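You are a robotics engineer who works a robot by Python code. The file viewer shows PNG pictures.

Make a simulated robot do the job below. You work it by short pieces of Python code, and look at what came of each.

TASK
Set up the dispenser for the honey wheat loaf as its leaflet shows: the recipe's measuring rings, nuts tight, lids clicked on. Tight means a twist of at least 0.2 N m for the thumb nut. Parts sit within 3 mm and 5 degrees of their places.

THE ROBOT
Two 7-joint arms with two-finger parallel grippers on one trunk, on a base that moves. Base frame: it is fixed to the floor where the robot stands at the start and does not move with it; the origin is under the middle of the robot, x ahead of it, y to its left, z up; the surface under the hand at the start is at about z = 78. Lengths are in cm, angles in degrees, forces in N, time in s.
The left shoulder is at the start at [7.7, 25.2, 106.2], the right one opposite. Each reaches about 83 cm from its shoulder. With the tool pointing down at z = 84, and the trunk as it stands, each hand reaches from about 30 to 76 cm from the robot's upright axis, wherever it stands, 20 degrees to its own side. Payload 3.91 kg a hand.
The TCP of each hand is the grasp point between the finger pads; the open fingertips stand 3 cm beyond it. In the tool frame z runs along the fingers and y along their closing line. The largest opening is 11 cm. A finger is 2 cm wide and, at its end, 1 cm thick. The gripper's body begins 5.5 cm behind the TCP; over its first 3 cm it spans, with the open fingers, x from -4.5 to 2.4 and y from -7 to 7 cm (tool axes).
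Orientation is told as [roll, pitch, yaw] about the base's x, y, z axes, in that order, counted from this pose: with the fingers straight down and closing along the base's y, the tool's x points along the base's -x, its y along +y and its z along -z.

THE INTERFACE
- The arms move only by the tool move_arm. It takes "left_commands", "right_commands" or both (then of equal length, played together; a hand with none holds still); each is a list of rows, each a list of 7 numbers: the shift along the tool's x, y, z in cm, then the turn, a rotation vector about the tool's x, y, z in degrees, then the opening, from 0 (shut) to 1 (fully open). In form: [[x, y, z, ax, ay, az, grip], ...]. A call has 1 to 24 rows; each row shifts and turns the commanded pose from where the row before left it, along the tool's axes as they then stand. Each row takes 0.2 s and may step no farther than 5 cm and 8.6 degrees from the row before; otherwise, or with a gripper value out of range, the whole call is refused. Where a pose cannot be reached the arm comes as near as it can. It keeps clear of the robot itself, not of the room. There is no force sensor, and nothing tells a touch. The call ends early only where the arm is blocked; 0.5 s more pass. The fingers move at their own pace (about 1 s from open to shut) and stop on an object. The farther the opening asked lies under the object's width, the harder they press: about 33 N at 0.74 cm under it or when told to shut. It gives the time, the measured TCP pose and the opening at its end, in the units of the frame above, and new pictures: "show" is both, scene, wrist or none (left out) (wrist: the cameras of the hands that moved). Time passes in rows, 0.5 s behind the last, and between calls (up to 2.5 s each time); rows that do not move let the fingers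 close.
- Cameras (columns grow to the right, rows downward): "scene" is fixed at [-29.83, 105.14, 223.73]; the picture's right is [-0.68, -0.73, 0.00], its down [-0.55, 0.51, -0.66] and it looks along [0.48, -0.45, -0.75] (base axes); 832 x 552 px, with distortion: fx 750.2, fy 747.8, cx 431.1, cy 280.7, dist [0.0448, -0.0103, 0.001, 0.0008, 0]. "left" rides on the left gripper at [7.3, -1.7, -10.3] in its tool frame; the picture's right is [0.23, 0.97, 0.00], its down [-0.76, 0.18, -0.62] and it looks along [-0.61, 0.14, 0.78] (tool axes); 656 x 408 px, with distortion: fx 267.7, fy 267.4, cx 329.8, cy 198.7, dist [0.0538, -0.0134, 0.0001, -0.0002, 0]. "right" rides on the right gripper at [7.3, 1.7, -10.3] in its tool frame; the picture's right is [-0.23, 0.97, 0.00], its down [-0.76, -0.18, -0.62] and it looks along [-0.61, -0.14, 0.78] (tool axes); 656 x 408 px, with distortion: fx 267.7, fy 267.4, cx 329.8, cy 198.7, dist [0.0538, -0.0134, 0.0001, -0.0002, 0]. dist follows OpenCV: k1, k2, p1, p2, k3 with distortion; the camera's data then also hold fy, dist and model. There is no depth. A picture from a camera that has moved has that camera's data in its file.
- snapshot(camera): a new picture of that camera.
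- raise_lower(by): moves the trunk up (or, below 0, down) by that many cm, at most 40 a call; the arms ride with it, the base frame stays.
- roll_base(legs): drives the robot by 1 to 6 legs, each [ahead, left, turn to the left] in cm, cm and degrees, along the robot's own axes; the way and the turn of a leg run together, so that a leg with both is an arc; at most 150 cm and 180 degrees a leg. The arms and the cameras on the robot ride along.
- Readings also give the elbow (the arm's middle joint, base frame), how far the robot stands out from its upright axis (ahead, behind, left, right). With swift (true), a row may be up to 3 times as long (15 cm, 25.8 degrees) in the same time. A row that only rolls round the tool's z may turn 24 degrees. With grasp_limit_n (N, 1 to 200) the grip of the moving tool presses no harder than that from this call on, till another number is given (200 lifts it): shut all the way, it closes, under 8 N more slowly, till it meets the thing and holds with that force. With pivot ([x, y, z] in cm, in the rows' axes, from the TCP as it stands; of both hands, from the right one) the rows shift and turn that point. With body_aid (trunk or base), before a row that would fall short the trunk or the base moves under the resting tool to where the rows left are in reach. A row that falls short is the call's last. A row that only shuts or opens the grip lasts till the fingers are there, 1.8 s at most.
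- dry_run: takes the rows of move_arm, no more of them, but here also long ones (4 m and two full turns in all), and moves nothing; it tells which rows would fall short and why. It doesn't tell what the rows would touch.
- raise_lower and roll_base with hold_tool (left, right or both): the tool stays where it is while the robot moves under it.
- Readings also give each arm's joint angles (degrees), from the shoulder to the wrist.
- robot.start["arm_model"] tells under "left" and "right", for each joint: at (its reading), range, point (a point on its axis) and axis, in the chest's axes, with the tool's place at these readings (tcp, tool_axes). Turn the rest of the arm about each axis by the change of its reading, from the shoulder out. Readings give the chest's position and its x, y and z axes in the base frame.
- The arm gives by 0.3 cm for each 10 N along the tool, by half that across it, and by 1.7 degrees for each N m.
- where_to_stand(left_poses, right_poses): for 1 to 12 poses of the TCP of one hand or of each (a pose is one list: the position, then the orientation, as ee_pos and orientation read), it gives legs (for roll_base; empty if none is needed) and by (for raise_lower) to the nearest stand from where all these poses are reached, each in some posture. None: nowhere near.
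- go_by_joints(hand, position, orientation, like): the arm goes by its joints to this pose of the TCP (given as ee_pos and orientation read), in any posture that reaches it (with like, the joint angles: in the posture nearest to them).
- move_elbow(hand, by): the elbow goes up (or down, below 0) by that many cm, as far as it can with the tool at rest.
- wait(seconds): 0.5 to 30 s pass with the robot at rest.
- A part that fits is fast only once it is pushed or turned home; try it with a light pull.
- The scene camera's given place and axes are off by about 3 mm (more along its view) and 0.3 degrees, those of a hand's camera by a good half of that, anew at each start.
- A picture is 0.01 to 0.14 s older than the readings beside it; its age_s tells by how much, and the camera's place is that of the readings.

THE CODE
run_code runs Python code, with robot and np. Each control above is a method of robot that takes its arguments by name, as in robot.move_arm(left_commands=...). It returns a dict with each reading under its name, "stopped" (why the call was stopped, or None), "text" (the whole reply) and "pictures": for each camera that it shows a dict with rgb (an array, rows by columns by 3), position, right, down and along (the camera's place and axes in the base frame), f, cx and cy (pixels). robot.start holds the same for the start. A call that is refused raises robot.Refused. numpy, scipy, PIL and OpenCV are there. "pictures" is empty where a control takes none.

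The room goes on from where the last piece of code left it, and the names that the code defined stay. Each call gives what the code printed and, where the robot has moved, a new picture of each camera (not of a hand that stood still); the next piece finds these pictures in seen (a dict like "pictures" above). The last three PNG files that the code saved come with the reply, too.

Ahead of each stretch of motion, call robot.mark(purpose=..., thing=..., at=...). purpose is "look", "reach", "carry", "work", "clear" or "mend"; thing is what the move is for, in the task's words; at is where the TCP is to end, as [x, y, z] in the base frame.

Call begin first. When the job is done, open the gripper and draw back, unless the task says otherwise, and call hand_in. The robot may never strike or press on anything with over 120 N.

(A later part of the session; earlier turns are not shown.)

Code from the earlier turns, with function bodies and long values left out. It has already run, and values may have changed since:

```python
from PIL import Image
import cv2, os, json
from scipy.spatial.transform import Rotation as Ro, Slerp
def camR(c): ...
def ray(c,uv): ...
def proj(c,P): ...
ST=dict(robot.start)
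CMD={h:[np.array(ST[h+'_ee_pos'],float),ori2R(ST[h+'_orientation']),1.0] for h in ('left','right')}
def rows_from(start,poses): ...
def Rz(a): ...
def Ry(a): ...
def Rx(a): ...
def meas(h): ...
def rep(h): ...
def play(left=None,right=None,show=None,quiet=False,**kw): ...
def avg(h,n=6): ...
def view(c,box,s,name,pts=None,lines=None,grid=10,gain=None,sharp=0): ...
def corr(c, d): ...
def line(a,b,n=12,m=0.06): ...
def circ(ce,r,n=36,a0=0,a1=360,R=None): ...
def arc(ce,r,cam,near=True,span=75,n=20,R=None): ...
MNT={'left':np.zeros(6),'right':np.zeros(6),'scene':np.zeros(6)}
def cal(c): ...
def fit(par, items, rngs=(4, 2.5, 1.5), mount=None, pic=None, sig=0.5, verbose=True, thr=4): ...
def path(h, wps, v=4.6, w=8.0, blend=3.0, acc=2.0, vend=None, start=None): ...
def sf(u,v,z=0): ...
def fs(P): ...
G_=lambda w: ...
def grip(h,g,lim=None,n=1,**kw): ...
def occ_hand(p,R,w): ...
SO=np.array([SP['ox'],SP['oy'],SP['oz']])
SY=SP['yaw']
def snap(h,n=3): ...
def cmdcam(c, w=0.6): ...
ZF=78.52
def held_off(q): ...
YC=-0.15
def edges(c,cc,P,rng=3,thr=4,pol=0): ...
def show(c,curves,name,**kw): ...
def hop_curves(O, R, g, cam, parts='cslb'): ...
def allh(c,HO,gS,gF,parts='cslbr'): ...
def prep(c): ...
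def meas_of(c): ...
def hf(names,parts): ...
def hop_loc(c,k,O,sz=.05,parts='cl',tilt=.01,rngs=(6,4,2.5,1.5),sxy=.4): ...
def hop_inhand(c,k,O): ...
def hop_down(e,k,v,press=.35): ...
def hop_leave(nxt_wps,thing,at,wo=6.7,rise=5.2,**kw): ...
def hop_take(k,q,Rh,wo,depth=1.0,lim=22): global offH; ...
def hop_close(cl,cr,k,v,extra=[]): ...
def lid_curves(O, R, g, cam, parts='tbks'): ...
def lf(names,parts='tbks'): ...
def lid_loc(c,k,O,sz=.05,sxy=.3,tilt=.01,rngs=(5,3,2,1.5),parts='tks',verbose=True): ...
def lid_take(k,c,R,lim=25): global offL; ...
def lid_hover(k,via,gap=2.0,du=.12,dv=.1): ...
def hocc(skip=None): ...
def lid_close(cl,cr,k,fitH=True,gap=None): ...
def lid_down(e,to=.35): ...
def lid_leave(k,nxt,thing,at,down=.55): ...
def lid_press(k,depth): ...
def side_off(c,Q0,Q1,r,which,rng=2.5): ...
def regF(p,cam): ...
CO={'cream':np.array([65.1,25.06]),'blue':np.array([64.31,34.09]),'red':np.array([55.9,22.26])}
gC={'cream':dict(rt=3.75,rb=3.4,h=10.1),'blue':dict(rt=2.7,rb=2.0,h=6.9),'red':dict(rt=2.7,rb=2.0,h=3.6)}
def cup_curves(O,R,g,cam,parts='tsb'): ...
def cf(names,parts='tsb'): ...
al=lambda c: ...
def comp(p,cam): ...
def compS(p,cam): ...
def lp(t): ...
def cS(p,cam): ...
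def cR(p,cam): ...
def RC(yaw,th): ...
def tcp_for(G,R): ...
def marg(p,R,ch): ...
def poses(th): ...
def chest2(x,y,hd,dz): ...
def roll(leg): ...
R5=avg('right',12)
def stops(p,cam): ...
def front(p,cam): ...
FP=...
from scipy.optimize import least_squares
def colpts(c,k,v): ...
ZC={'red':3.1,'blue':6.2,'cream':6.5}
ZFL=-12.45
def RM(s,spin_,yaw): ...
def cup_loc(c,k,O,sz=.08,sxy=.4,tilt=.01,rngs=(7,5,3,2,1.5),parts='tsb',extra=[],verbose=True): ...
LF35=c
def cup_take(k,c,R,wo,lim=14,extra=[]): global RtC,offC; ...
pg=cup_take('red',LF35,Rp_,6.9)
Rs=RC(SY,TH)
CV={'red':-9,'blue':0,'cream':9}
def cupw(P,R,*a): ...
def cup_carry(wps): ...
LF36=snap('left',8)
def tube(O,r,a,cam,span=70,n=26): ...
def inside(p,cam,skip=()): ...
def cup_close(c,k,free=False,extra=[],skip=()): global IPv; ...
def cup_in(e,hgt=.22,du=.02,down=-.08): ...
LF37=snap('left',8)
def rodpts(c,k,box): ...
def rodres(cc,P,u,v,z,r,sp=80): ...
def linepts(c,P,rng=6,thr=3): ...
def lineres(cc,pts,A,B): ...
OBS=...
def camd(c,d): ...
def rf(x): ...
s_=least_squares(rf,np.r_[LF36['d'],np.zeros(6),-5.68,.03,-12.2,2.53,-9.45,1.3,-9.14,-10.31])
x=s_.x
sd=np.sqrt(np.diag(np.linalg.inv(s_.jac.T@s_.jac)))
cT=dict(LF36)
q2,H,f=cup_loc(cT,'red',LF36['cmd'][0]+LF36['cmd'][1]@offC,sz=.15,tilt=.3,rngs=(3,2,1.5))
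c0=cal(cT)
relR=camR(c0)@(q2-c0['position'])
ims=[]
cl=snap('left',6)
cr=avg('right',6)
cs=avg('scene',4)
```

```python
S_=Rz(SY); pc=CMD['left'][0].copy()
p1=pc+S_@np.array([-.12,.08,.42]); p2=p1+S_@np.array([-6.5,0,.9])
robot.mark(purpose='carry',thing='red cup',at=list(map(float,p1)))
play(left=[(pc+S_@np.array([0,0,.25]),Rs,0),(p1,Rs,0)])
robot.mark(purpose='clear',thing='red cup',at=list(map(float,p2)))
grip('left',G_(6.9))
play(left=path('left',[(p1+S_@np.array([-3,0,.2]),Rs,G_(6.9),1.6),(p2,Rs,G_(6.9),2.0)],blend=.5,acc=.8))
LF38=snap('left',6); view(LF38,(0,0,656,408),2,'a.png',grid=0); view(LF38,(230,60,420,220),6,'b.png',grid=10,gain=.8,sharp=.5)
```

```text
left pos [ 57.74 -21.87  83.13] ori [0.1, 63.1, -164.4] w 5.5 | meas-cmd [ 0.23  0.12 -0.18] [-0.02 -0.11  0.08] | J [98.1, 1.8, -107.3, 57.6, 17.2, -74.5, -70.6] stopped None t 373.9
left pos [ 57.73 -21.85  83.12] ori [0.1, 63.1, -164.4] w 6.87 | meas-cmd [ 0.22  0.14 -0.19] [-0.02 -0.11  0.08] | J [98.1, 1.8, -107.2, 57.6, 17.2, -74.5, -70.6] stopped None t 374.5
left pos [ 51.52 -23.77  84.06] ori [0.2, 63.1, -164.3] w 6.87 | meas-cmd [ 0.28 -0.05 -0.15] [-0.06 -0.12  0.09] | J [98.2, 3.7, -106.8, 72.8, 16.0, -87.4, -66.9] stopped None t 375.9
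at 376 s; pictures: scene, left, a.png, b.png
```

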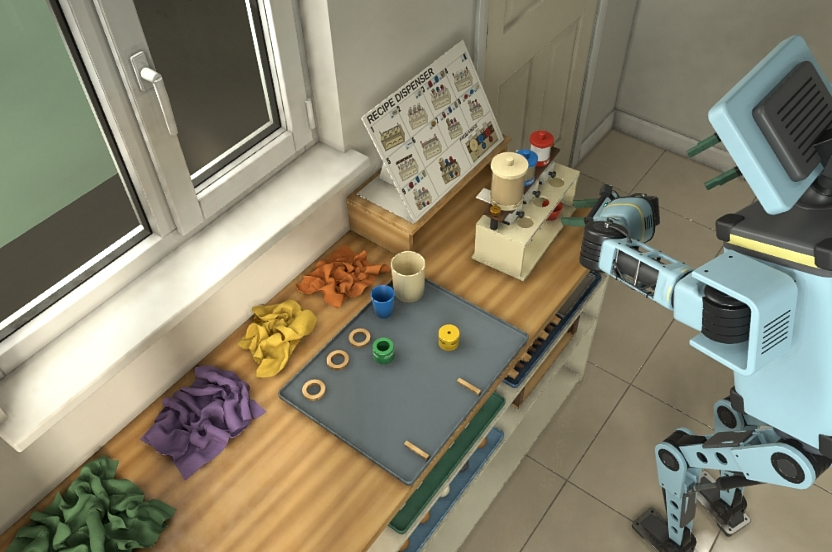

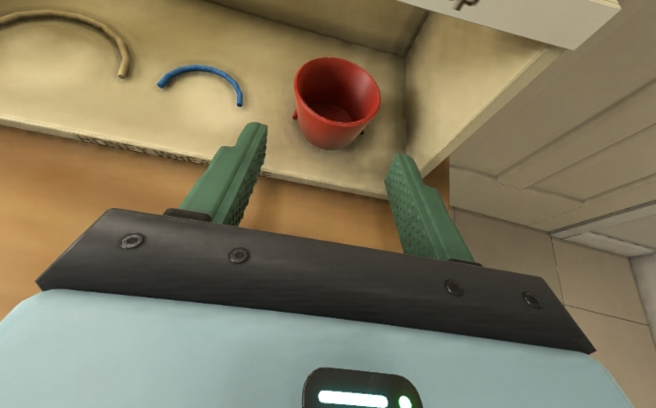

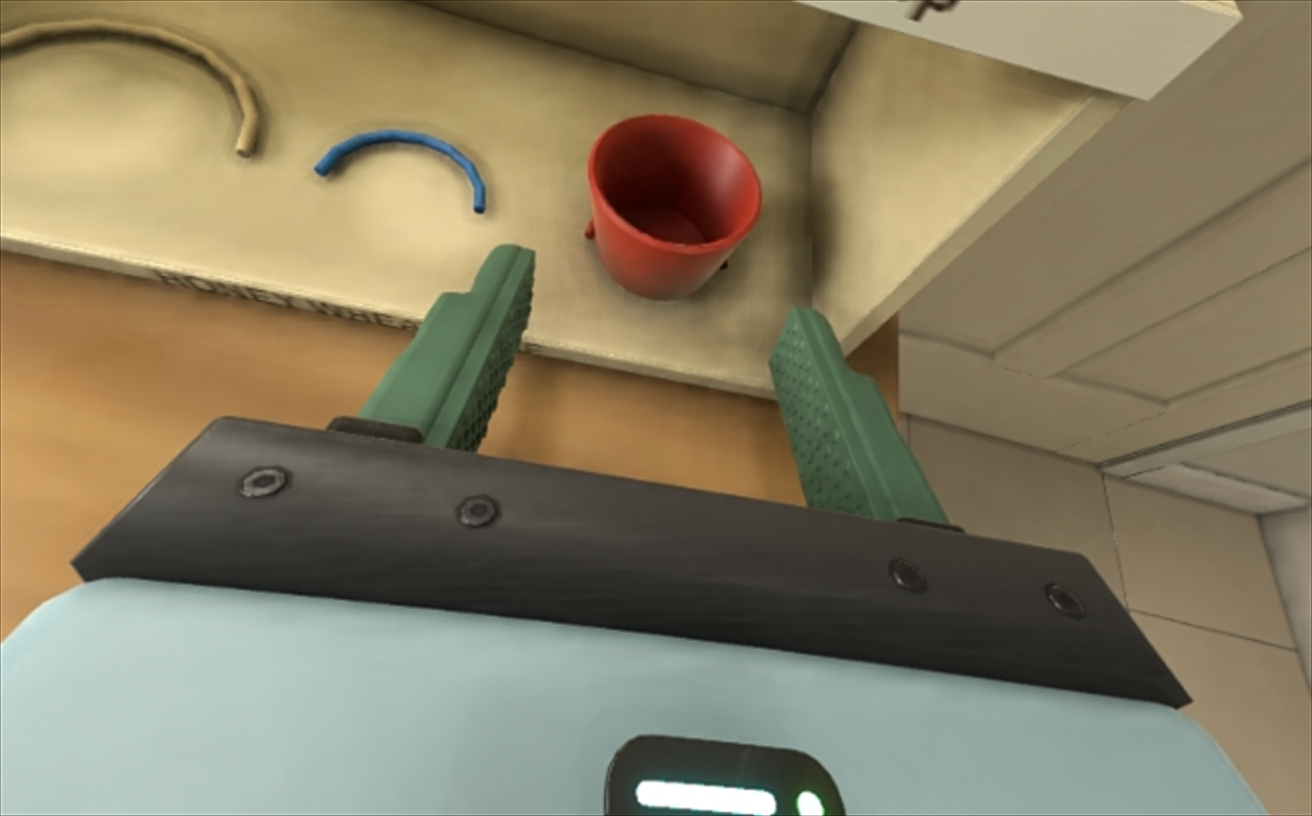

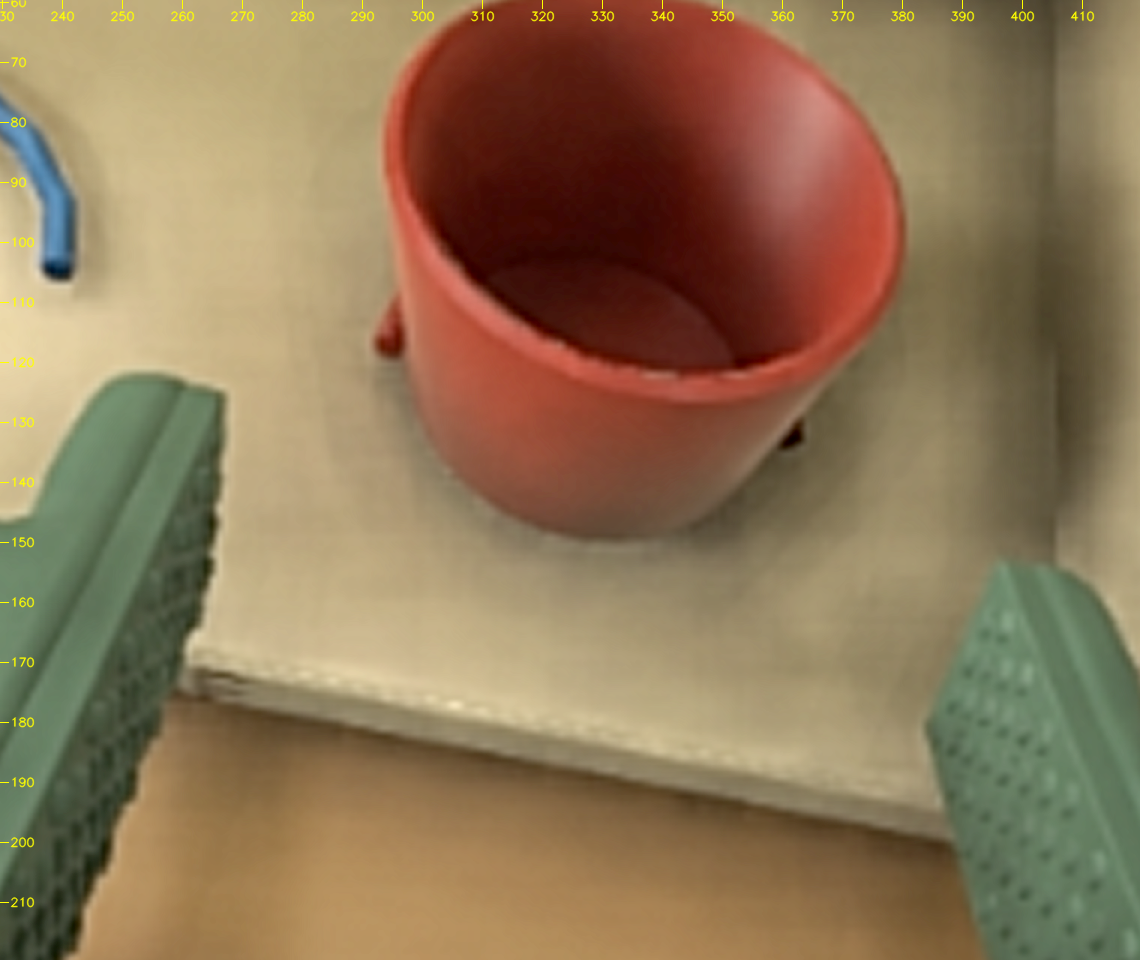

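```python
c=LF38; c['d']=np.zeros(6); pm,Rm_=meas_of(c)
c['occ']=occ_hand(pm,Rm_,c['st']['left_width'])+[('box',sf(0,0,0),Rz(SY),np.array([-9.35,-16,-1.2]),np.array([4.4,16,0]))]
def fcup(p,cam,k='red'): return cup_curves(sf(p['u'],p['v'],p['z']),Rz(SY)@Ry(p['pit'])@Rx(p['rol']),gC[k],cam)
f=lambda p,cam: inside(IPv,cam,('red',))+fcup(p,cam)
H=fit(dict(u=(-5.7,.4),v=(-9,.4),z=(-12.4,.3),pit=(0,3),rol=(0,3)),[(c,f)],rngs=(7,5,3,2,1.5,1.2),pic=(.25,.15),thr=3)
print(H,c['d'])
show(c,f(H,cal(c)['position'])+inside(IPv,cal(c)['position']),'a.png',s=3,box=(0,0,460,220),grid=0)
```

```text
u=-5.81(0.05) v=-8.91(0.03) z=-12.02(0.04) pit=-0.40(0.35) rol=-0.63(0.50)
  edges [(286, 0.29)]
{'u': -5.8137125315372975, 'v': -8.91401600827983, 'z': -12.017588829378814, 'pit': -0.3971953087748649, 'rol': -0.6319803700043393} [ 0.14  0.24 -0.23  0.16 -0.13 -0.04]
at 376 s; pictures: a.png
```

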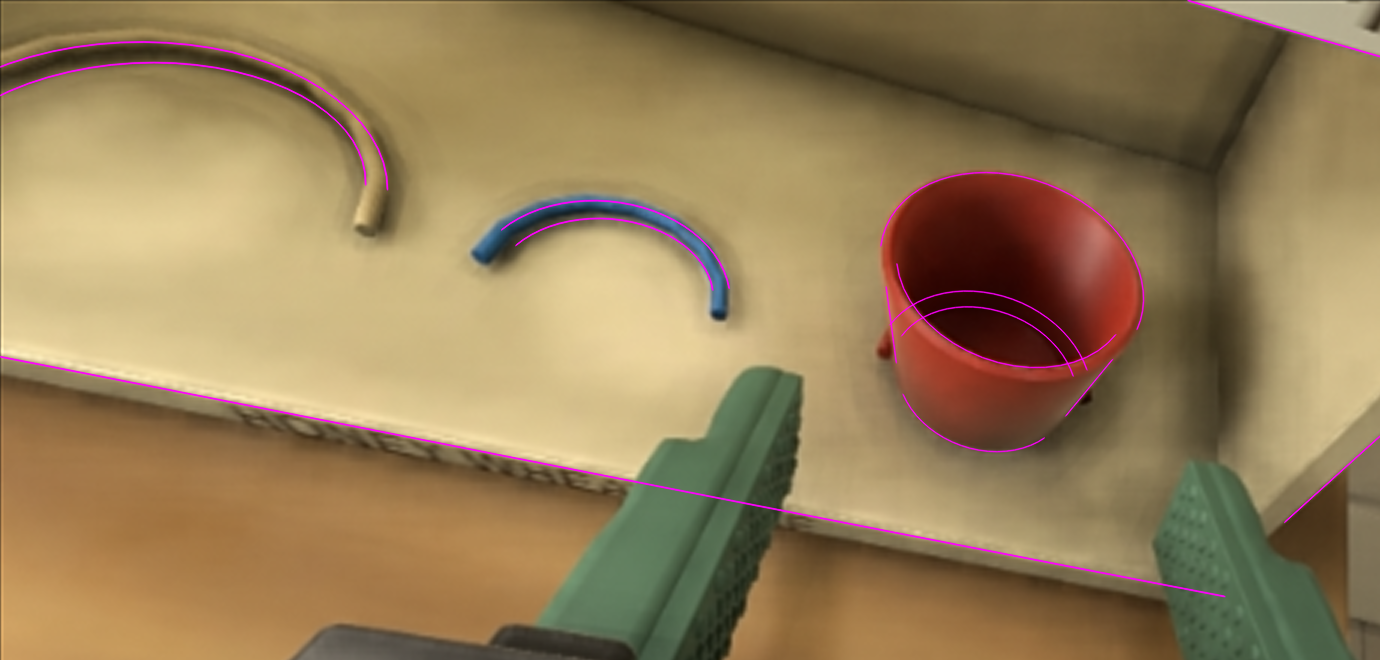

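```python
print(FP, ZF, ZFL, ZC, SO, MNT)
for n in range(30,39):
    c=globals().get('LF%d'%n)
    if c is None: continue
    p,R=meas_of(c); print(n,'t',c['st']['clock'],'meas',p,'cmd',c['cmd'][0],'w',c['st']['left_width'],'cam',fs(c['position']),c['st']['left_orientation'])
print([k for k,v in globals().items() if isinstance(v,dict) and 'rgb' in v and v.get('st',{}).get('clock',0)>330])
print('pg' in globals() and pg)
cr=avg('right',8); view(cr,(180,0,400,135),6,'b.png',grid=0,gain=.7)
```

```text
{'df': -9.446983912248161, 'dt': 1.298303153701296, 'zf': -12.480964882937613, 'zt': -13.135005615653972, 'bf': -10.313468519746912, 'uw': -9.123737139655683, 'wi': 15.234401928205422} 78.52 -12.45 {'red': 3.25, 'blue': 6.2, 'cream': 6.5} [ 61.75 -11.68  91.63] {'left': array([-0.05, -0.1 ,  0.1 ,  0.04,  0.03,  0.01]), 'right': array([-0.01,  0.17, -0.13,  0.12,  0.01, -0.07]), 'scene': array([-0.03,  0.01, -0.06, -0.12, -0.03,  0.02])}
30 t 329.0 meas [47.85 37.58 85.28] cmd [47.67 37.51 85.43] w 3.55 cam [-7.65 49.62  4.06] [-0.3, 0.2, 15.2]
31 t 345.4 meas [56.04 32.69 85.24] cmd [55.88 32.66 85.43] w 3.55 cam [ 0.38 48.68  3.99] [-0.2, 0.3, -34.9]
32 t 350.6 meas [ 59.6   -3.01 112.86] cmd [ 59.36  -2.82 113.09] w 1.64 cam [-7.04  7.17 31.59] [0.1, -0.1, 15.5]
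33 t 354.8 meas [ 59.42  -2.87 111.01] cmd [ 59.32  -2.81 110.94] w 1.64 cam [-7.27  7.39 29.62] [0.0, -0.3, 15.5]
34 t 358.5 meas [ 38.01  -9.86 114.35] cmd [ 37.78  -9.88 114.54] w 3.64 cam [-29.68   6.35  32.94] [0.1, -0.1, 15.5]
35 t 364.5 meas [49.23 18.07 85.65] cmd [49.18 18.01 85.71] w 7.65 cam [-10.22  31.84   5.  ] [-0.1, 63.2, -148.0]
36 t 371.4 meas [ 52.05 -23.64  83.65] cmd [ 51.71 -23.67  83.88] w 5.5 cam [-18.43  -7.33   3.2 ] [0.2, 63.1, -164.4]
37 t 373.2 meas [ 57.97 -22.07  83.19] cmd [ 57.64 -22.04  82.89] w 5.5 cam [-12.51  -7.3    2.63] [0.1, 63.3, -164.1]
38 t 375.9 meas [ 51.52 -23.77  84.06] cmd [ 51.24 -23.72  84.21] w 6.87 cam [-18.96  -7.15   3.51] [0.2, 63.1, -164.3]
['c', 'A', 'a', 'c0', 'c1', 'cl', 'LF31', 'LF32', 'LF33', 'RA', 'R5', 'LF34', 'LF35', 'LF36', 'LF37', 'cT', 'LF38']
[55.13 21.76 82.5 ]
at 376 s; pictures: b.png
```

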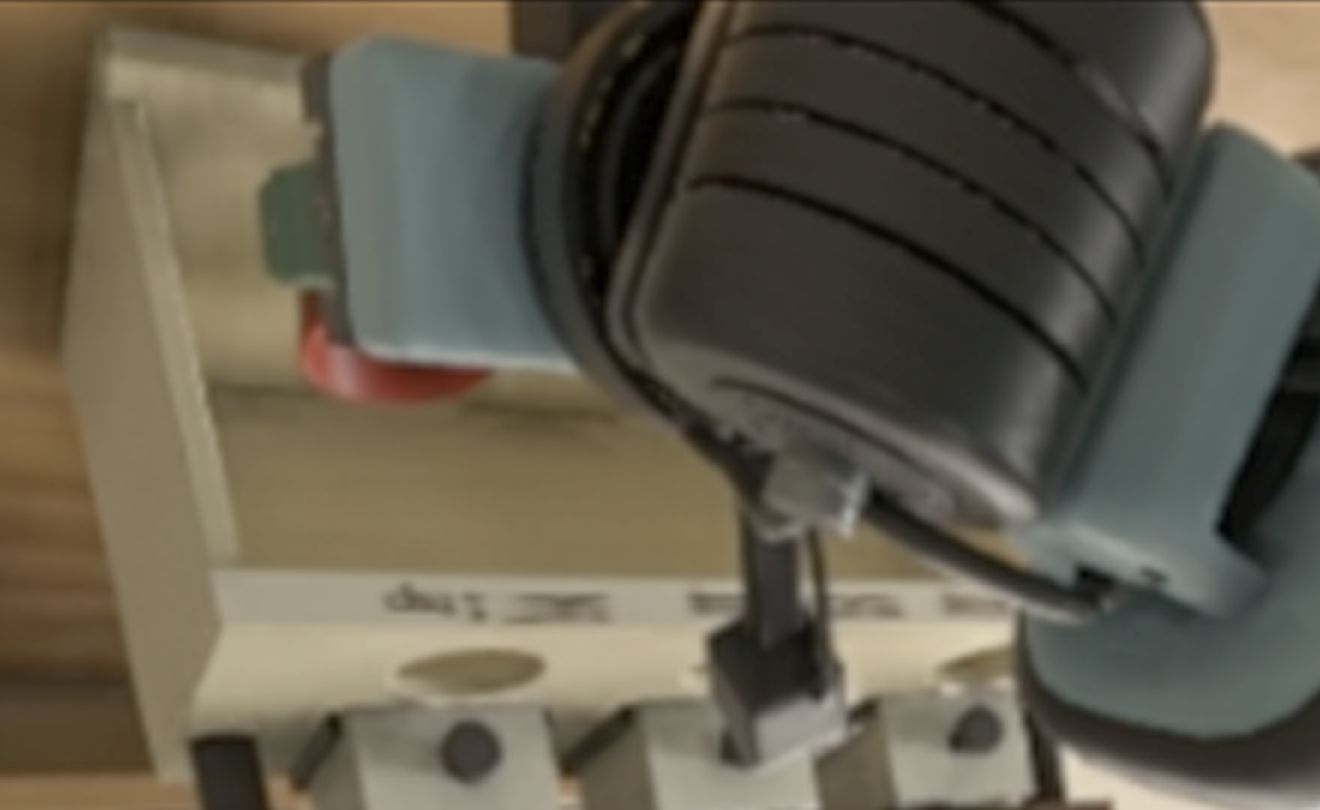

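```python
def hand_pts(p,R,w):
    L=[]
    for s in (1,-1):
        for z in np.linspace(-5.5,3,7):
            t=1.0 if z>1.5 else 2.0
            for x in (-1,1):
                for y in (w/2,w/2+t): L.append([x,s*y,z])
    for z in (-5.5,-8.5,-12,-16):
        for x in (-4.5,-1,2.4):
            for y in np.linspace(-7,7,7): L.append([x,y,z])
    for d in np.array([[0,0,0],[2,0,0],[0,2.5,0],[0,-2.5,0],[0,0,2]]): L.append(np.array([7.3,-1.7,-10.3])+d)
    return p+np.array(L)@R.T
def boxd(Q,lo,hi): return np.linalg.norm(np.maximum(0,np.maximum(np.array(lo)-Q,Q-np.array(hi))),axis=1).min()
def cyld(P,O,r,h):
    dr=np.maximum(0,np.hypot(P[:,0]-O[0],P[:,1]-O[1])-r); dz=np.maximum(0,P[:,2]-(O[2]+h)); return np.hypot(dr,dz).min()
def clearance(w,wid=None,extra=None,cups=()):
    for i,(p,R,g) in enumerate(w):
        P=hand_pts(p,R,wid or g*11)
        if extra is not None: P=np.vstack([P,p+extra@R.T])
        Q=fs(P); print(i,fs(p).round(1),'stand %.1f top %.1f'%(boxd(Q,[-9.5,-16,-14],[4.5,16,0]),boxd(Q,[-5.5,-16,0],[5.5,16,21])),' '.join('%s %.1f'%(k,cyld(P,np.r_[CO[k]+[.15,.2],ZF],gC[k]['rt'],gC[k]['h'])) for k in cups),'low %.1f'%P[:,2].min())
Rk=RC(40,27); woK=9.7
pgK=tcp_for(np.r_[CO['cream']+[.15,.2],ZF+ZC['cream']+.05],Rk); preK=pgK-Rk[:,2]*7.5
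wK=path('left',[(sf(-17,-4,-6),Rs,G_(woK)),(sf(-17.5,20,-3),RC(22,27),G_(woK)),(sf(-10.5,29,-1.5),RC(33,27),G_(woK)),(preK,Rk,G_(woK))],blend=3.5,v=4.6)
clearance(wK,cups=('cream','blue')); print(robot.dry_run(left_commands=rows_from(CMD['left'],wK+[(pgK,Rk,1)]))['text'])
```

```text
0 [-14.5  -7.3  -7. ] stand 1.8 top 9.5 cream 39.5 blue 49.3 low 82.4
1 [-16.3  -4.4  -6.2] stand 3.6 top 10.2 cream 38.3 blue 47.8 low 83.2
2 [-17.1  -0.3  -5.5] stand 4.3 top 10.3 cream 35.7 blue 44.9 low 83.8
3 [-17.2   4.   -5. ] stand 4.3 top 10.0 cream 32.8 blue 41.7 low 84.4
4 [-17.3   8.3  -4.5] stand 4.3 top 9.6 cream 30.2 blue 38.6 low 84.9
5 [-17.3  12.6  -3.9] stand 4.3 top 9.4 cream 28.0 blue 35.8 low 85.5
6 [-17.4  16.9  -3.4] stand 4.2 top 9.1 cream 26.3 blue 33.4 low 86.0
7 [-16.5  20.9  -2.8] stand 3.1 top 7.8 cream 24.3 blue 30.7 low 86.5
8 [-14.   24.5  -2.3] stand 3.1 top 6.1 cream 21.5 blue 27.3 low 87.1
9 [-11.3  27.6  -1.8] stand 4.8 top 6.3 cream 18.7 blue 24.0 low 87.6
10 [-7.6 29.4 -1.7] stand 5.1 top 6.5 cream 14.4 blue 20.3 low 87.7
11 [-3.4 30.  -1.9] stand 4.1 top 5.4 cream 10.3 blue 16.3 low 87.5
12 [ 1.  30.7 -2.2] stand 2.9 top 4.1 cream 6.3 blue 12.3 low 87.2
13 [ 4.4 31.1 -2.4] stand 2.3 top 2.9 cream 3.6 blue 9.3 low 87.0
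14 [ 6.  31.4 -2.5] stand 2.4 top 2.3 cream 2.7 blue 8.0 low 86.9
every row is in reach
at 376 s; pictures: scene
```

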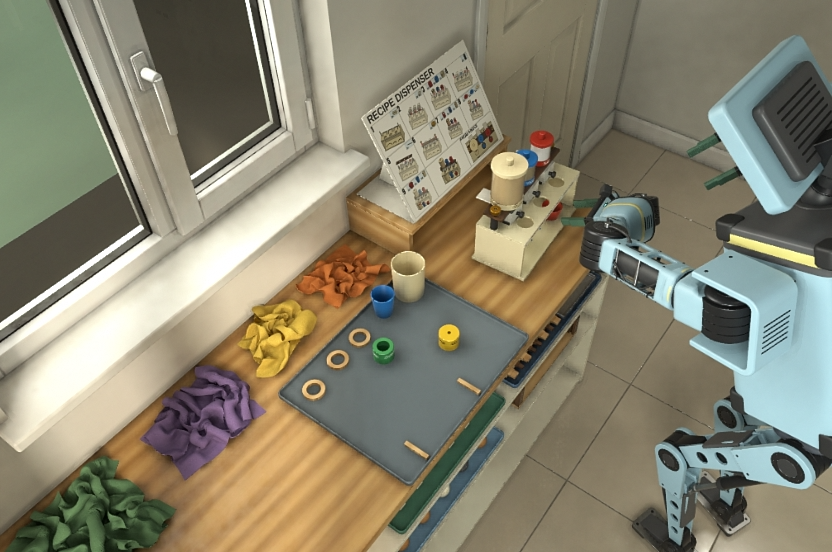

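```python
robot.mark(purpose='reach',thing='cream cup',at=list(map(float,pgK)))
play(left=wK)
LF39=snap('left',6); cmdcam(LF39,1.0)
q,H,f=cup_loc(LF39,'cream',np.r_[CO['cream']+[.15,.2],ZF+.12],sz=.15); print(q)
show(LF39,f(H,cal(LF39)['position']),'a.png',s=2,box=(0,0,656,408),grid=0)
R6=avg('right',8); view(R6,(180,0,400,135),6,'b.png',grid=10,gain=.7)
```

```text
left pos [59.46 20.28 89.23] ori [-0.2, 63.0, -140.2] w 9.68 | meas-cmd [0.31 0.13 0.07] [ 0.07  0.06 -0.02] | J [109.2, 50.9, -111.9, 82.8, 21.0, -71.3, -68.9] stopped None t 379.4
x=64.96(0.02) y=25.15(0.02) z=78.70(0.02) pit=-0.00(0.01) rol=0.00(0.01)
  edges [(96, 0.16)]
[64.96 25.15 78.7 ]
at 379 s; pictures: scene, left, a.png, b.png
```

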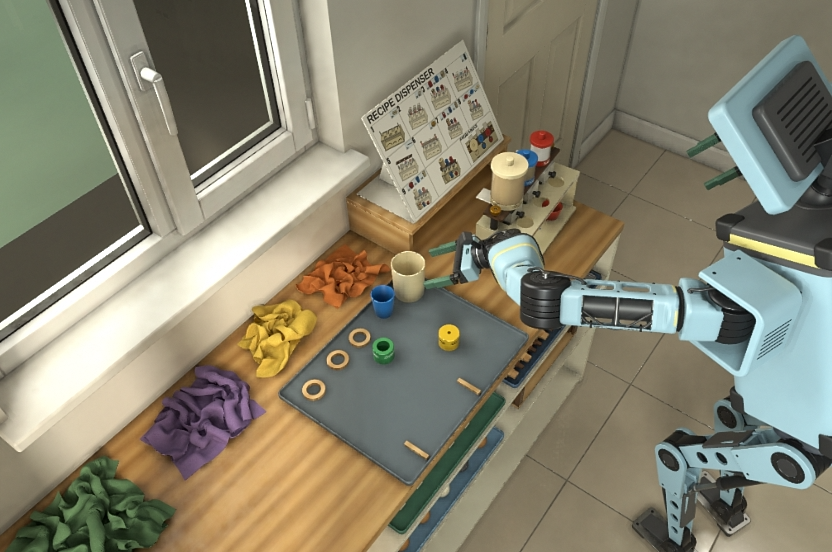

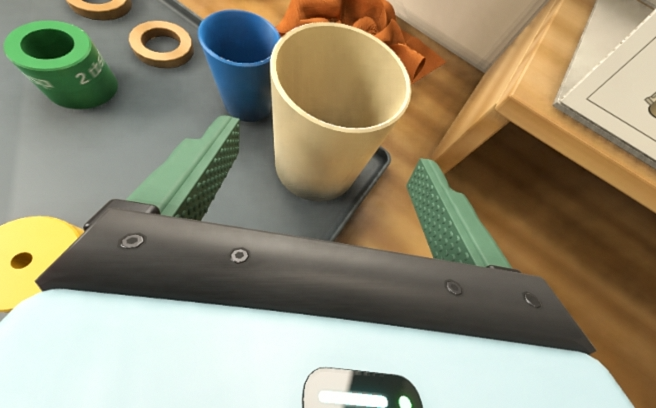

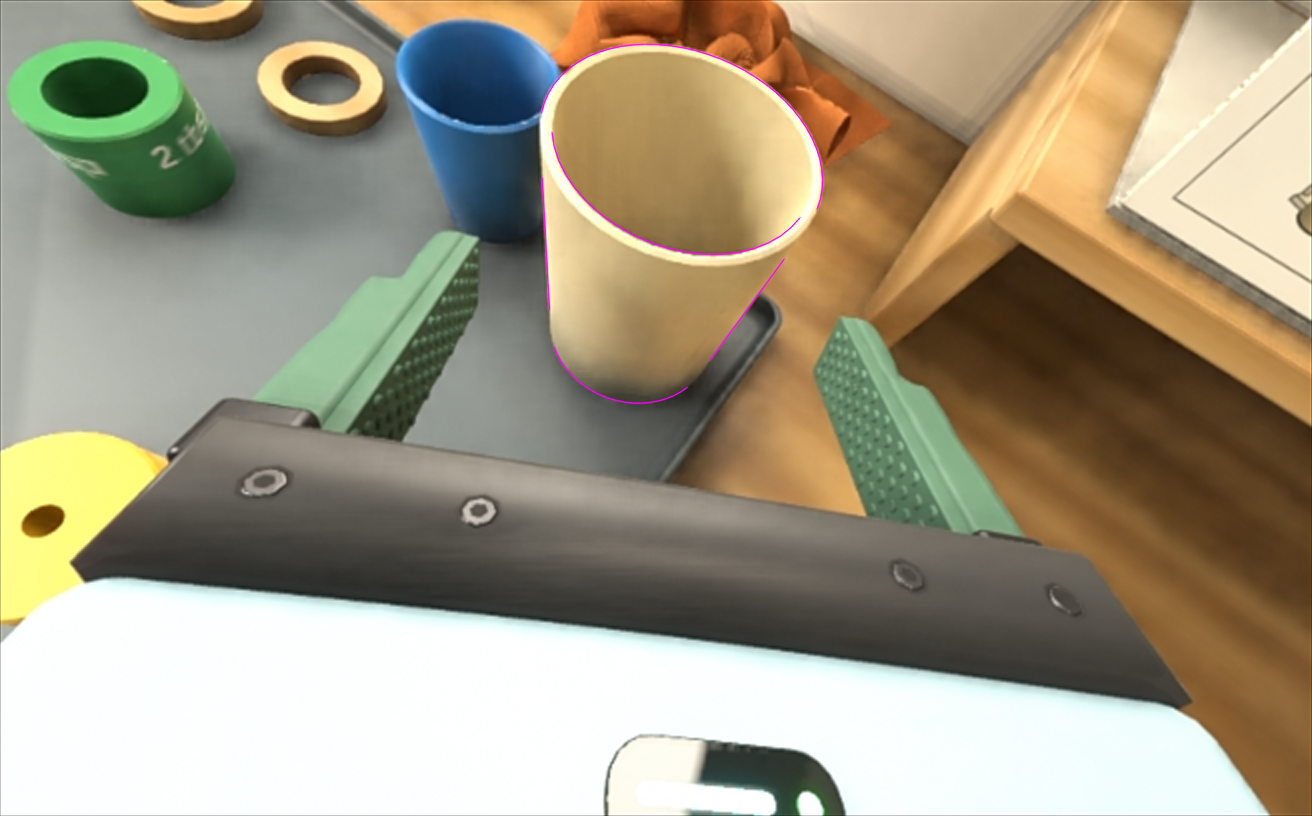

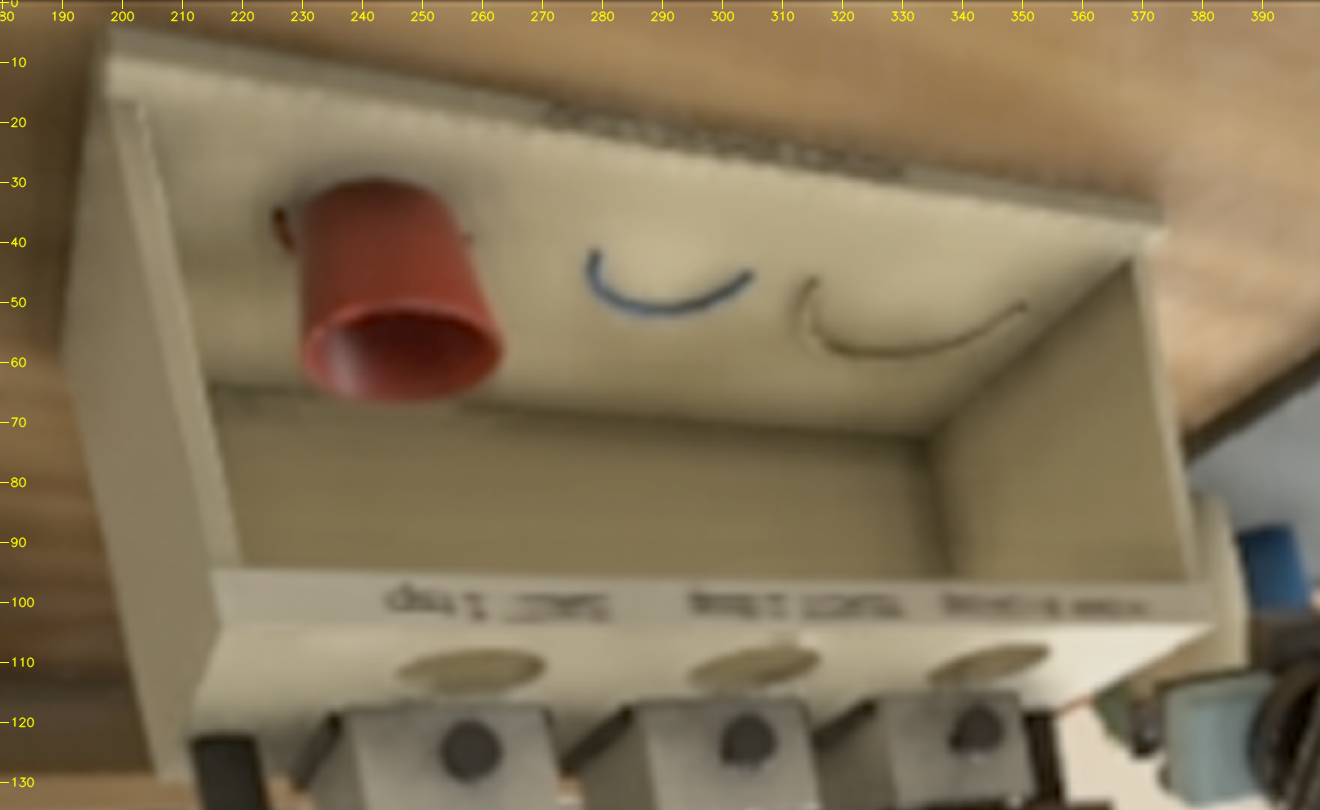

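```python
def cp(c,**k):
    d=dict(c); d['d']=np.zeros(6); d.update(k); return d
A39=cp(LF39); A35=cp(LF35)
for c in (A39,A35):
    pm,Rm_=meas_of(c); c['occ']=occ_hand(pm,Rm_,c['st']['left_width'])
def fK(p,cam):
    g=dict(rt=p['rt'],rb=p['rb'],h=p['zt']-p['zb'],rs=p['rs'],w=p['w']); return cup_curves(np.array([p['x'],p['y'],p['zb']]),np.eye(3),g,cam)
H=fit(dict(x=(65.27,.3),y=(25.28,.3),zb=(78.7,.5),zt=(89.25,.5),rt=(4.22,.2),rb=(3.8,.2),rs=(4.23,.2),w=(.32,.05)),[(A39,fK),(A35,fK)],rngs=(5,3,2,1.5),pic=(.06,.1))
print(A39['d'],A35['d'])
Image.fromarray(np.vstack([show(c,fK(H,cal(c)['position']),None,s=3,box=b,grid=0) for c,b in ((A39,(150,0,550,215)),(A35,(150,0,550,215)))])).save('a.png')
print({k:R6[k] for k in ('position','right','down','along')}, {k:R5.get(k) for k in ('position','right','down','along','d')})
```

```text
x=65.25(0.13) y=25.12(0.08) zb=78.79(0.17) zt=89.22(0.10) rt=4.20(0.04) rb=3.78(0.04) rs=4.21(0.05) w=0.30(0.03)
  edges [(95, 0.15), (26, 0.19)]
[-0.02 -0.03  0.   -0.01 -0.02 -0.01] [ 0.02  0.02  0.   -0.03  0.02  0.02]
{'position': array([ 19.59, -48.45, 105.93]), 'right': array([-0.71,  0.68,  0.18]), 'down': array([ 0.1 , -0.16,  0.98]), 'along': array([0.7 , 0.72, 0.05])} {'position': array([ 19.76, -48.39, 106.  ]), 'right': array([-0.71,  0.68,  0.18]), 'down': array([ 0.1 , -0.16,  0.98]), 'along': array([0.7 , 0.72, 0.05]), 'd': array([-0.05,  0.07, -0.06,  0.06, -0.03,  0.09])}
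at 379 s; pictures: a.png
```

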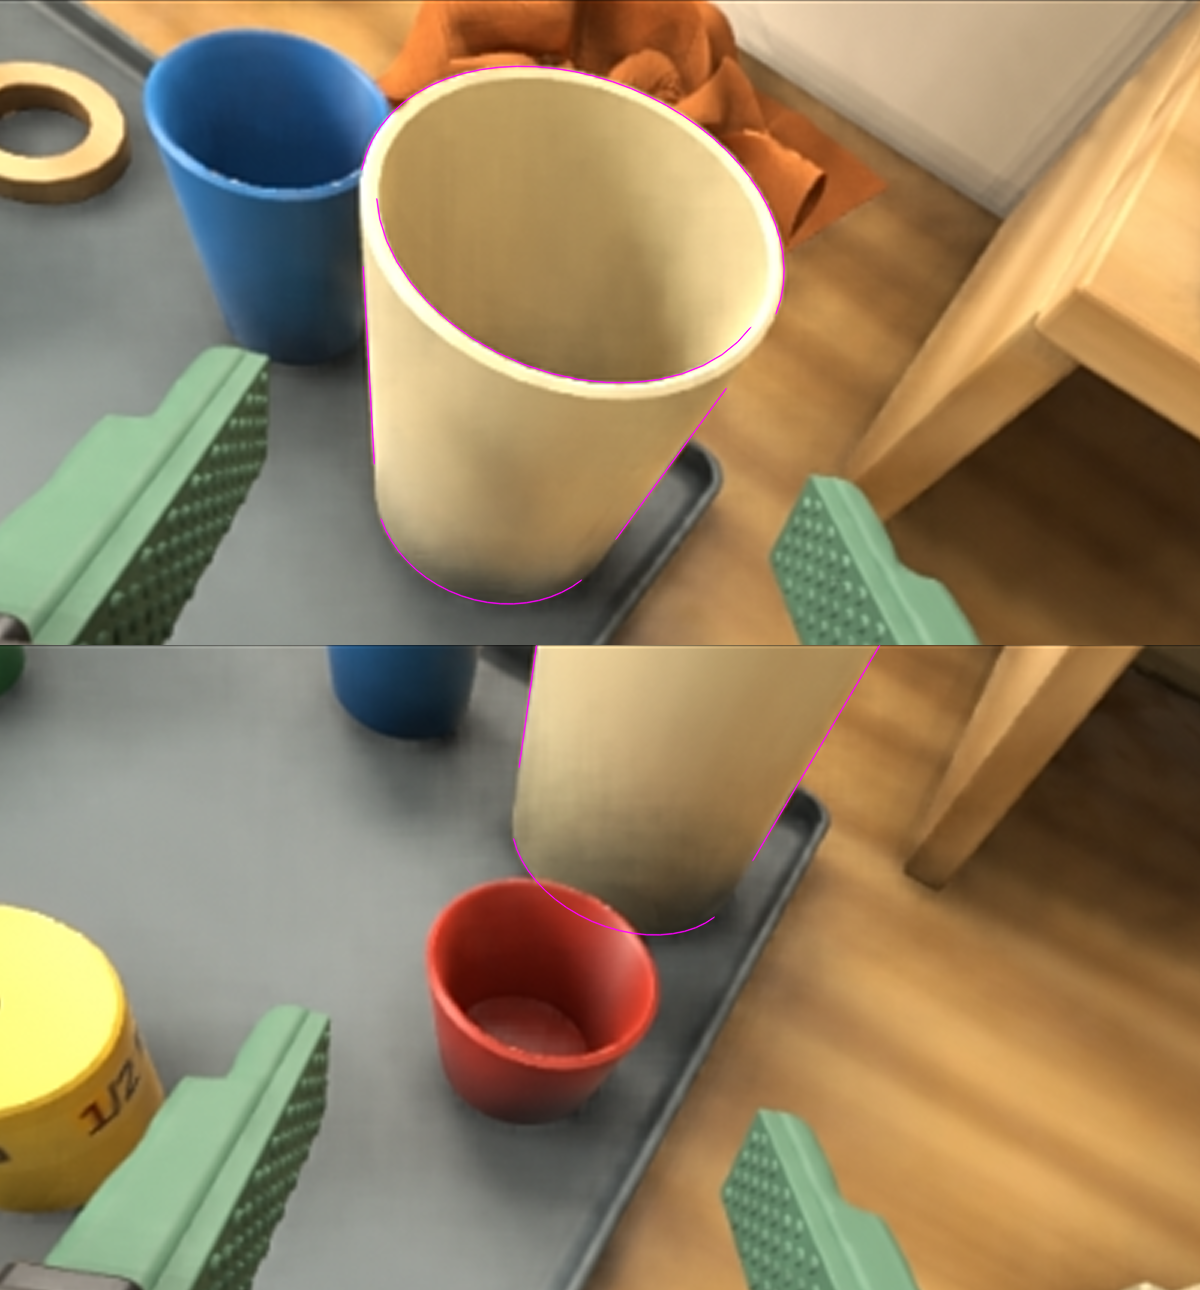

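```python
A36,A37,A38=cp(LF36),cp(LF37),cp(LF38)
for c in (A36,A37,A38):
    pm,Rm_=meas_of(c); c['occ']=occ_hand(pm,Rm_,c['st']['left_width'])
def fS(p,cam):
    L=[]; cl_=fs(cam); zf=p['zf']
    L.append(line(sf(p['df'],16,p['sb']),sf(p['df'],-15.9,p['sb']),120,.01))
    if cl_[0]>-14:
        L.append(line(sf(p['df'],16,p['st']),sf(p['df'],-15.9,p['st']),120,.01)); L.append(arc(sf(p['hu'],p['hv'],p['dz']),2.21,cam,True,85,20))
    L.append(line(sf(p['bf'],16,zf),sf(p['bf'],-16,zf),90,.02))
    L+=tube(sf(p['su'],p['sv'],p['zr']),p['rb'],p['a'],cam)
    return L
P0=dict(df=(-9.45,.3),sb=(-1.3,.4),st=(0,.3),hu=(-5.7,.3),hv=(-9,.3),dz=(0,.05),bf=(-10.3,.4),zf=(-12.4,.5),su=(-5.7,.3),sv=(0,.3),zr=(-12.15,.5),rb=(2.5,.1),a=(.2,.03))
H=fit(P0,[(c,fS) for c in (A36,A37,A38)],rngs=(9,6,4,2.5,1.5),pic=(.05,.08),thr=3)
print([c['d'] for c in (A36,A37,A38)])
Image.fromarray(np.vstack([show(c,fS(H,cal(c)['position']),None,s=2,box=(0,0,656,240),grid=0) for c in (A37,A38)])).save('a.png')
```

```text
df=-9.27(0.08) sb=-1.34(0.06) st=-0.19(0.05) hu=-5.64(0.09) hv=-8.88(0.06) dz=0.01(0.04) bf=-10.18(0.22) zf=-12.34(0.41) su=-5.57(0.12) sv=0.04(0.08) zr=-12.10(0.17) rb=2.51(0.03) a=0.19(0.01)
  edges [(107, 0.16), (115, 0.31), (129, 0.15)]
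[array([-0.01,  0.02, -0.  , -0.01, -0.  , -0.06]), array([-0.02,  0.02,  0.  ,  0.  ,  0.01, -0.11]), array([ 0.03, -0.03, -0.  ,  0.03,  0.03, -0.05])]
at 379 s; pictures: a.png
```

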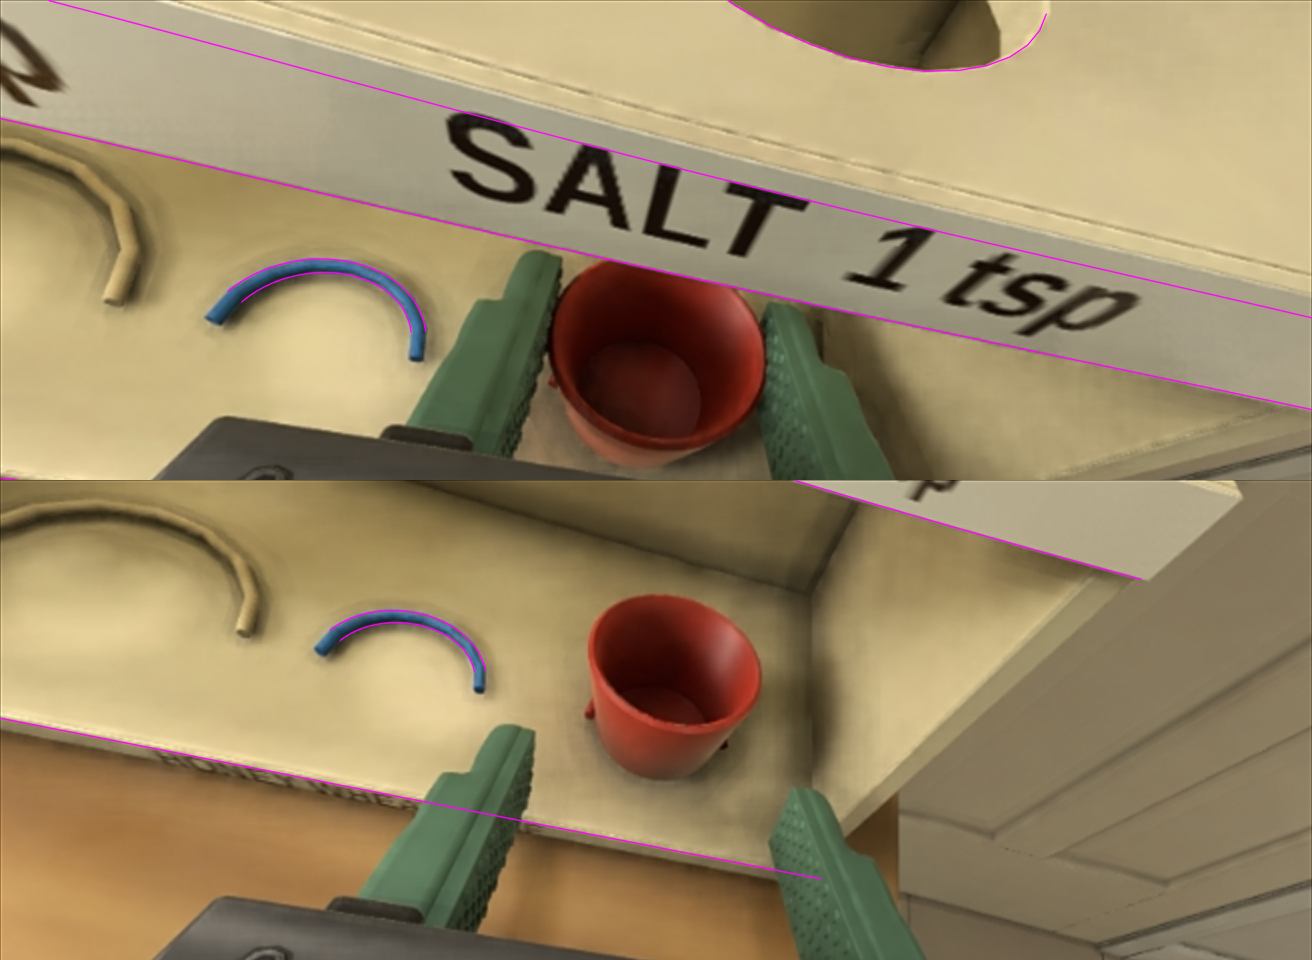

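```python
robot.mark(purpose='reach',thing='cream cup',at=list(map(float,pgK)))
cmdcam(LF39,1.0); q,H,f=cup_loc(LF39,'cream',np.r_[64.96,25.15,78.7],sz=.15)
pgK=tcp_for(np.r_[q[:2],ZF+ZC['cream']+.05],Rk)-Rk[:,1]*YC
play(left=path('left',[(pgK-Rk[:,2]*5.5,Rk,G_(woK),1.8),(pgK,Rk,G_(woK),1.6)],blend=.4,acc=.8))
mK0=meas('left')
LF40a=snap('left',4)
if np.linalg.norm(mK0[0]-pgK)<0.55 and 'short' not in ST['text']:
    grip('left',0,lim=18)
    LF40=snap('left',6); cmdcam(LF40,1.0); q2,H,f=cup_loc(LF40,'cream',q,sz=.15,tilt=.5,rngs=(6,4,3,2,1.5)); offC=held_off(q2); print('off',offC)
    show(LF40,f(H,cal(LF40)['position']),'c.png',s=3,box=(130,0,530,280),grid=0)
    cmdcam(LF40a,1.0); q2a,Ha,fa=cup_loc(LF40a,'cream',q,sz=.15,tilt=.5,rngs=(6,4,3,2,1.5))
```

```text
x=64.95(0.02) y=25.15(0.02) z=78.70(0.02) pit=-0.00(0.01) rol=0.00(0.01)
  edges [(96, 0.16)]
left pos [64.15 24.23 85.83] ori [-0.1, 63.0, -140.4] w 9.68 | meas-cmd [0.12 0.06 0.08] [ 0.03  0.03 -0.31] | J [103.8, 44.4, -111.0, 61.4, 21.9, -57.1, -71.1] stopped None t 380.7
left pos [64.12 24.24 85.84] ori [-0.2, 62.9, -139.8] w 8.06 | meas-cmd [0.09 0.07 0.09] [0.01 0.14 0.38] | J [103.7, 44.3, -110.8, 61.2, 22.1, -57.5, -71.1] stopped None t 381.8
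x=65.13(0.03) y=25.34(0.03) z=78.77(0.01) pit=-0.33(0.15) rol=0.25(0.19)
  edges [(66, 0.14)]
off [-5.5  -0.19  4.59]
x=65.11(0.03) y=25.37(0.03) z=78.77(0.01) pit=-0.30(0.14) rol=0.19(0.18)
  edges [(70, 0.12)]
at 382 s; pictures: scene, left, c.png
```

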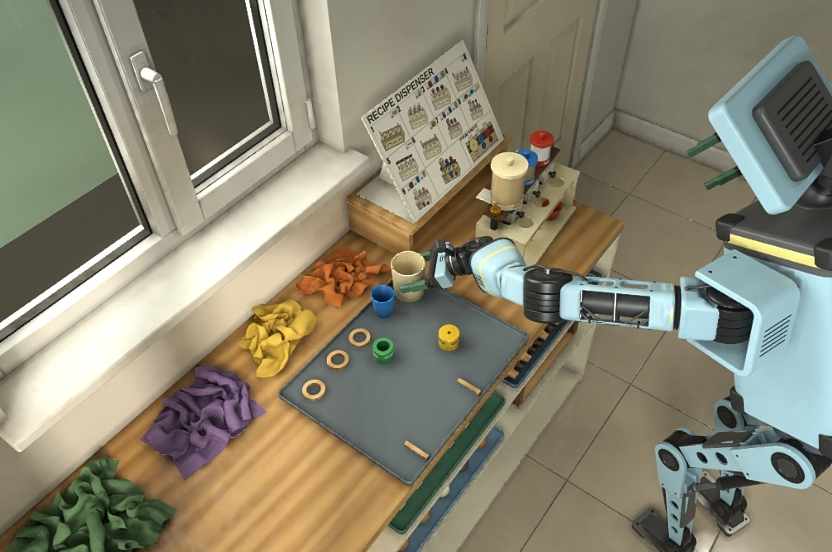

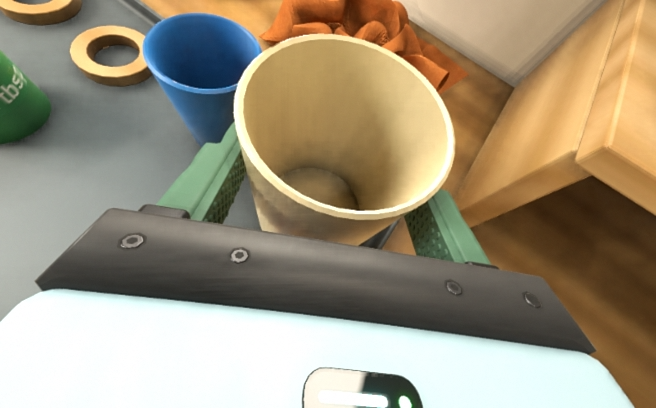

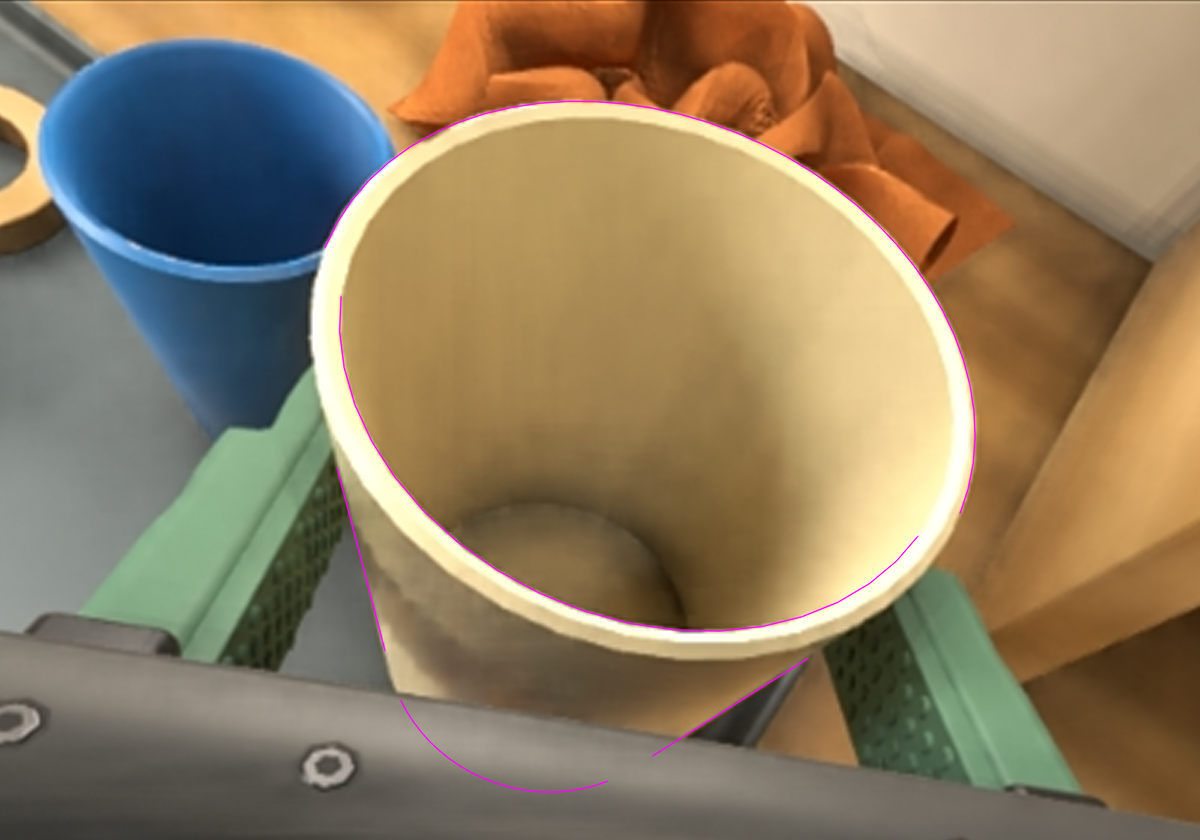

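```python
offK=offC.copy(); zpickK=meas('left')[0][2]
print('cT',cT['st']['clock'],cT['st']['left_ee_pos'],cT['cmd'][0])
def redz(c0,O,tilt=.01):
    c=cp(c0); q,H,f=cup_loc(c,'red',O,sz=.3,tilt=tilt,rngs=(7,5,3,2,1.5),verbose=False); return q,fs(q),round(H['pit'],2),round(H['rol'],2)
print('tray, pre-grasp',redz(LF35,np.r_[56.3,22.5,78.7]))
pm,Rm_=meas_of(cT); oR=np.array([-2.81,-.14,2.64]); print('cT',redz(cT,pm+Rm_@oR,.5))
for c in (LF36,LF37):
    pm,Rm_=meas_of(c); print('held',redz(c,pm+Rm_@oR,.5))
print('released',redz(LF38,sf(-5.6,-8.9,-12.1)))
# right camera
B6=cp(R6); B6['cam']='right'; B6['occ']=[]
for k in ('position','right','down','along'): B6[k]=np.array(R5[k])
B6['d']=np.array(R5['d'])
def fR(p,cam):
    L=front(p,cam)+cup_curves(sf(p['u'],p['v'],p['zc']),np.eye(3),gC['red'],cam)
    return L
P0={k:(v,.15) for k,v in FP.items()}; P0.update(u=(-5.7,.3),v=(-9,.3),zc=(-12.3,.3)); P0['df']=(-9.35,.08)
H=fit(P0,[(B6,fR)],rngs=(3,2,1.5,1.2),pic=(.25,.25),thr=3)
show(B6,fR(H,cal(B6)['position']),'a.png',s=6,box=(180,0,400,135),grid=0,gain=.7)
view(LF37,(340,0,560,70),6,'b.png',grid=10)
```

```text
cT 371.4 [52.05, -23.64, 83.65] [ 51.71 -23.67  83.88]
tray, pre-grasp (array([56.2 , 22.41, 78.64]), array([  3.72,  34.33, -12.99]), -0.0, -0.0)
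cT (array([ 53.02, -23.34,  80.02]), array([-11.51,  -8.92, -11.61]), 0.01, 0.06)
held (array([ 53.02, -23.34,  80.02]), array([-11.51,  -8.92, -11.61]), 0.01, 0.06)
held (array([ 58.86, -21.74,  79.37]), array([ -5.47,  -8.93, -12.26]), 0.08, 0.05)
released (array([ 58.7 , -21.65,  79.48]), array([ -5.59,  -8.8 , -12.15]), -0.0, -0.0)
df=-9.47(0.06) dt=1.32(0.03) zf=-12.48(0.08) zt=-13.15(0.08) bf=-10.32(0.11) uw=-9.08(0.12) wi=15.19(0.12) u=-5.53(0.20) v=-8.92(0.08) zc=-12.27(0.11)
  edges [(498, 0.17)]
at 382 s; pictures: a.png, b.png
```

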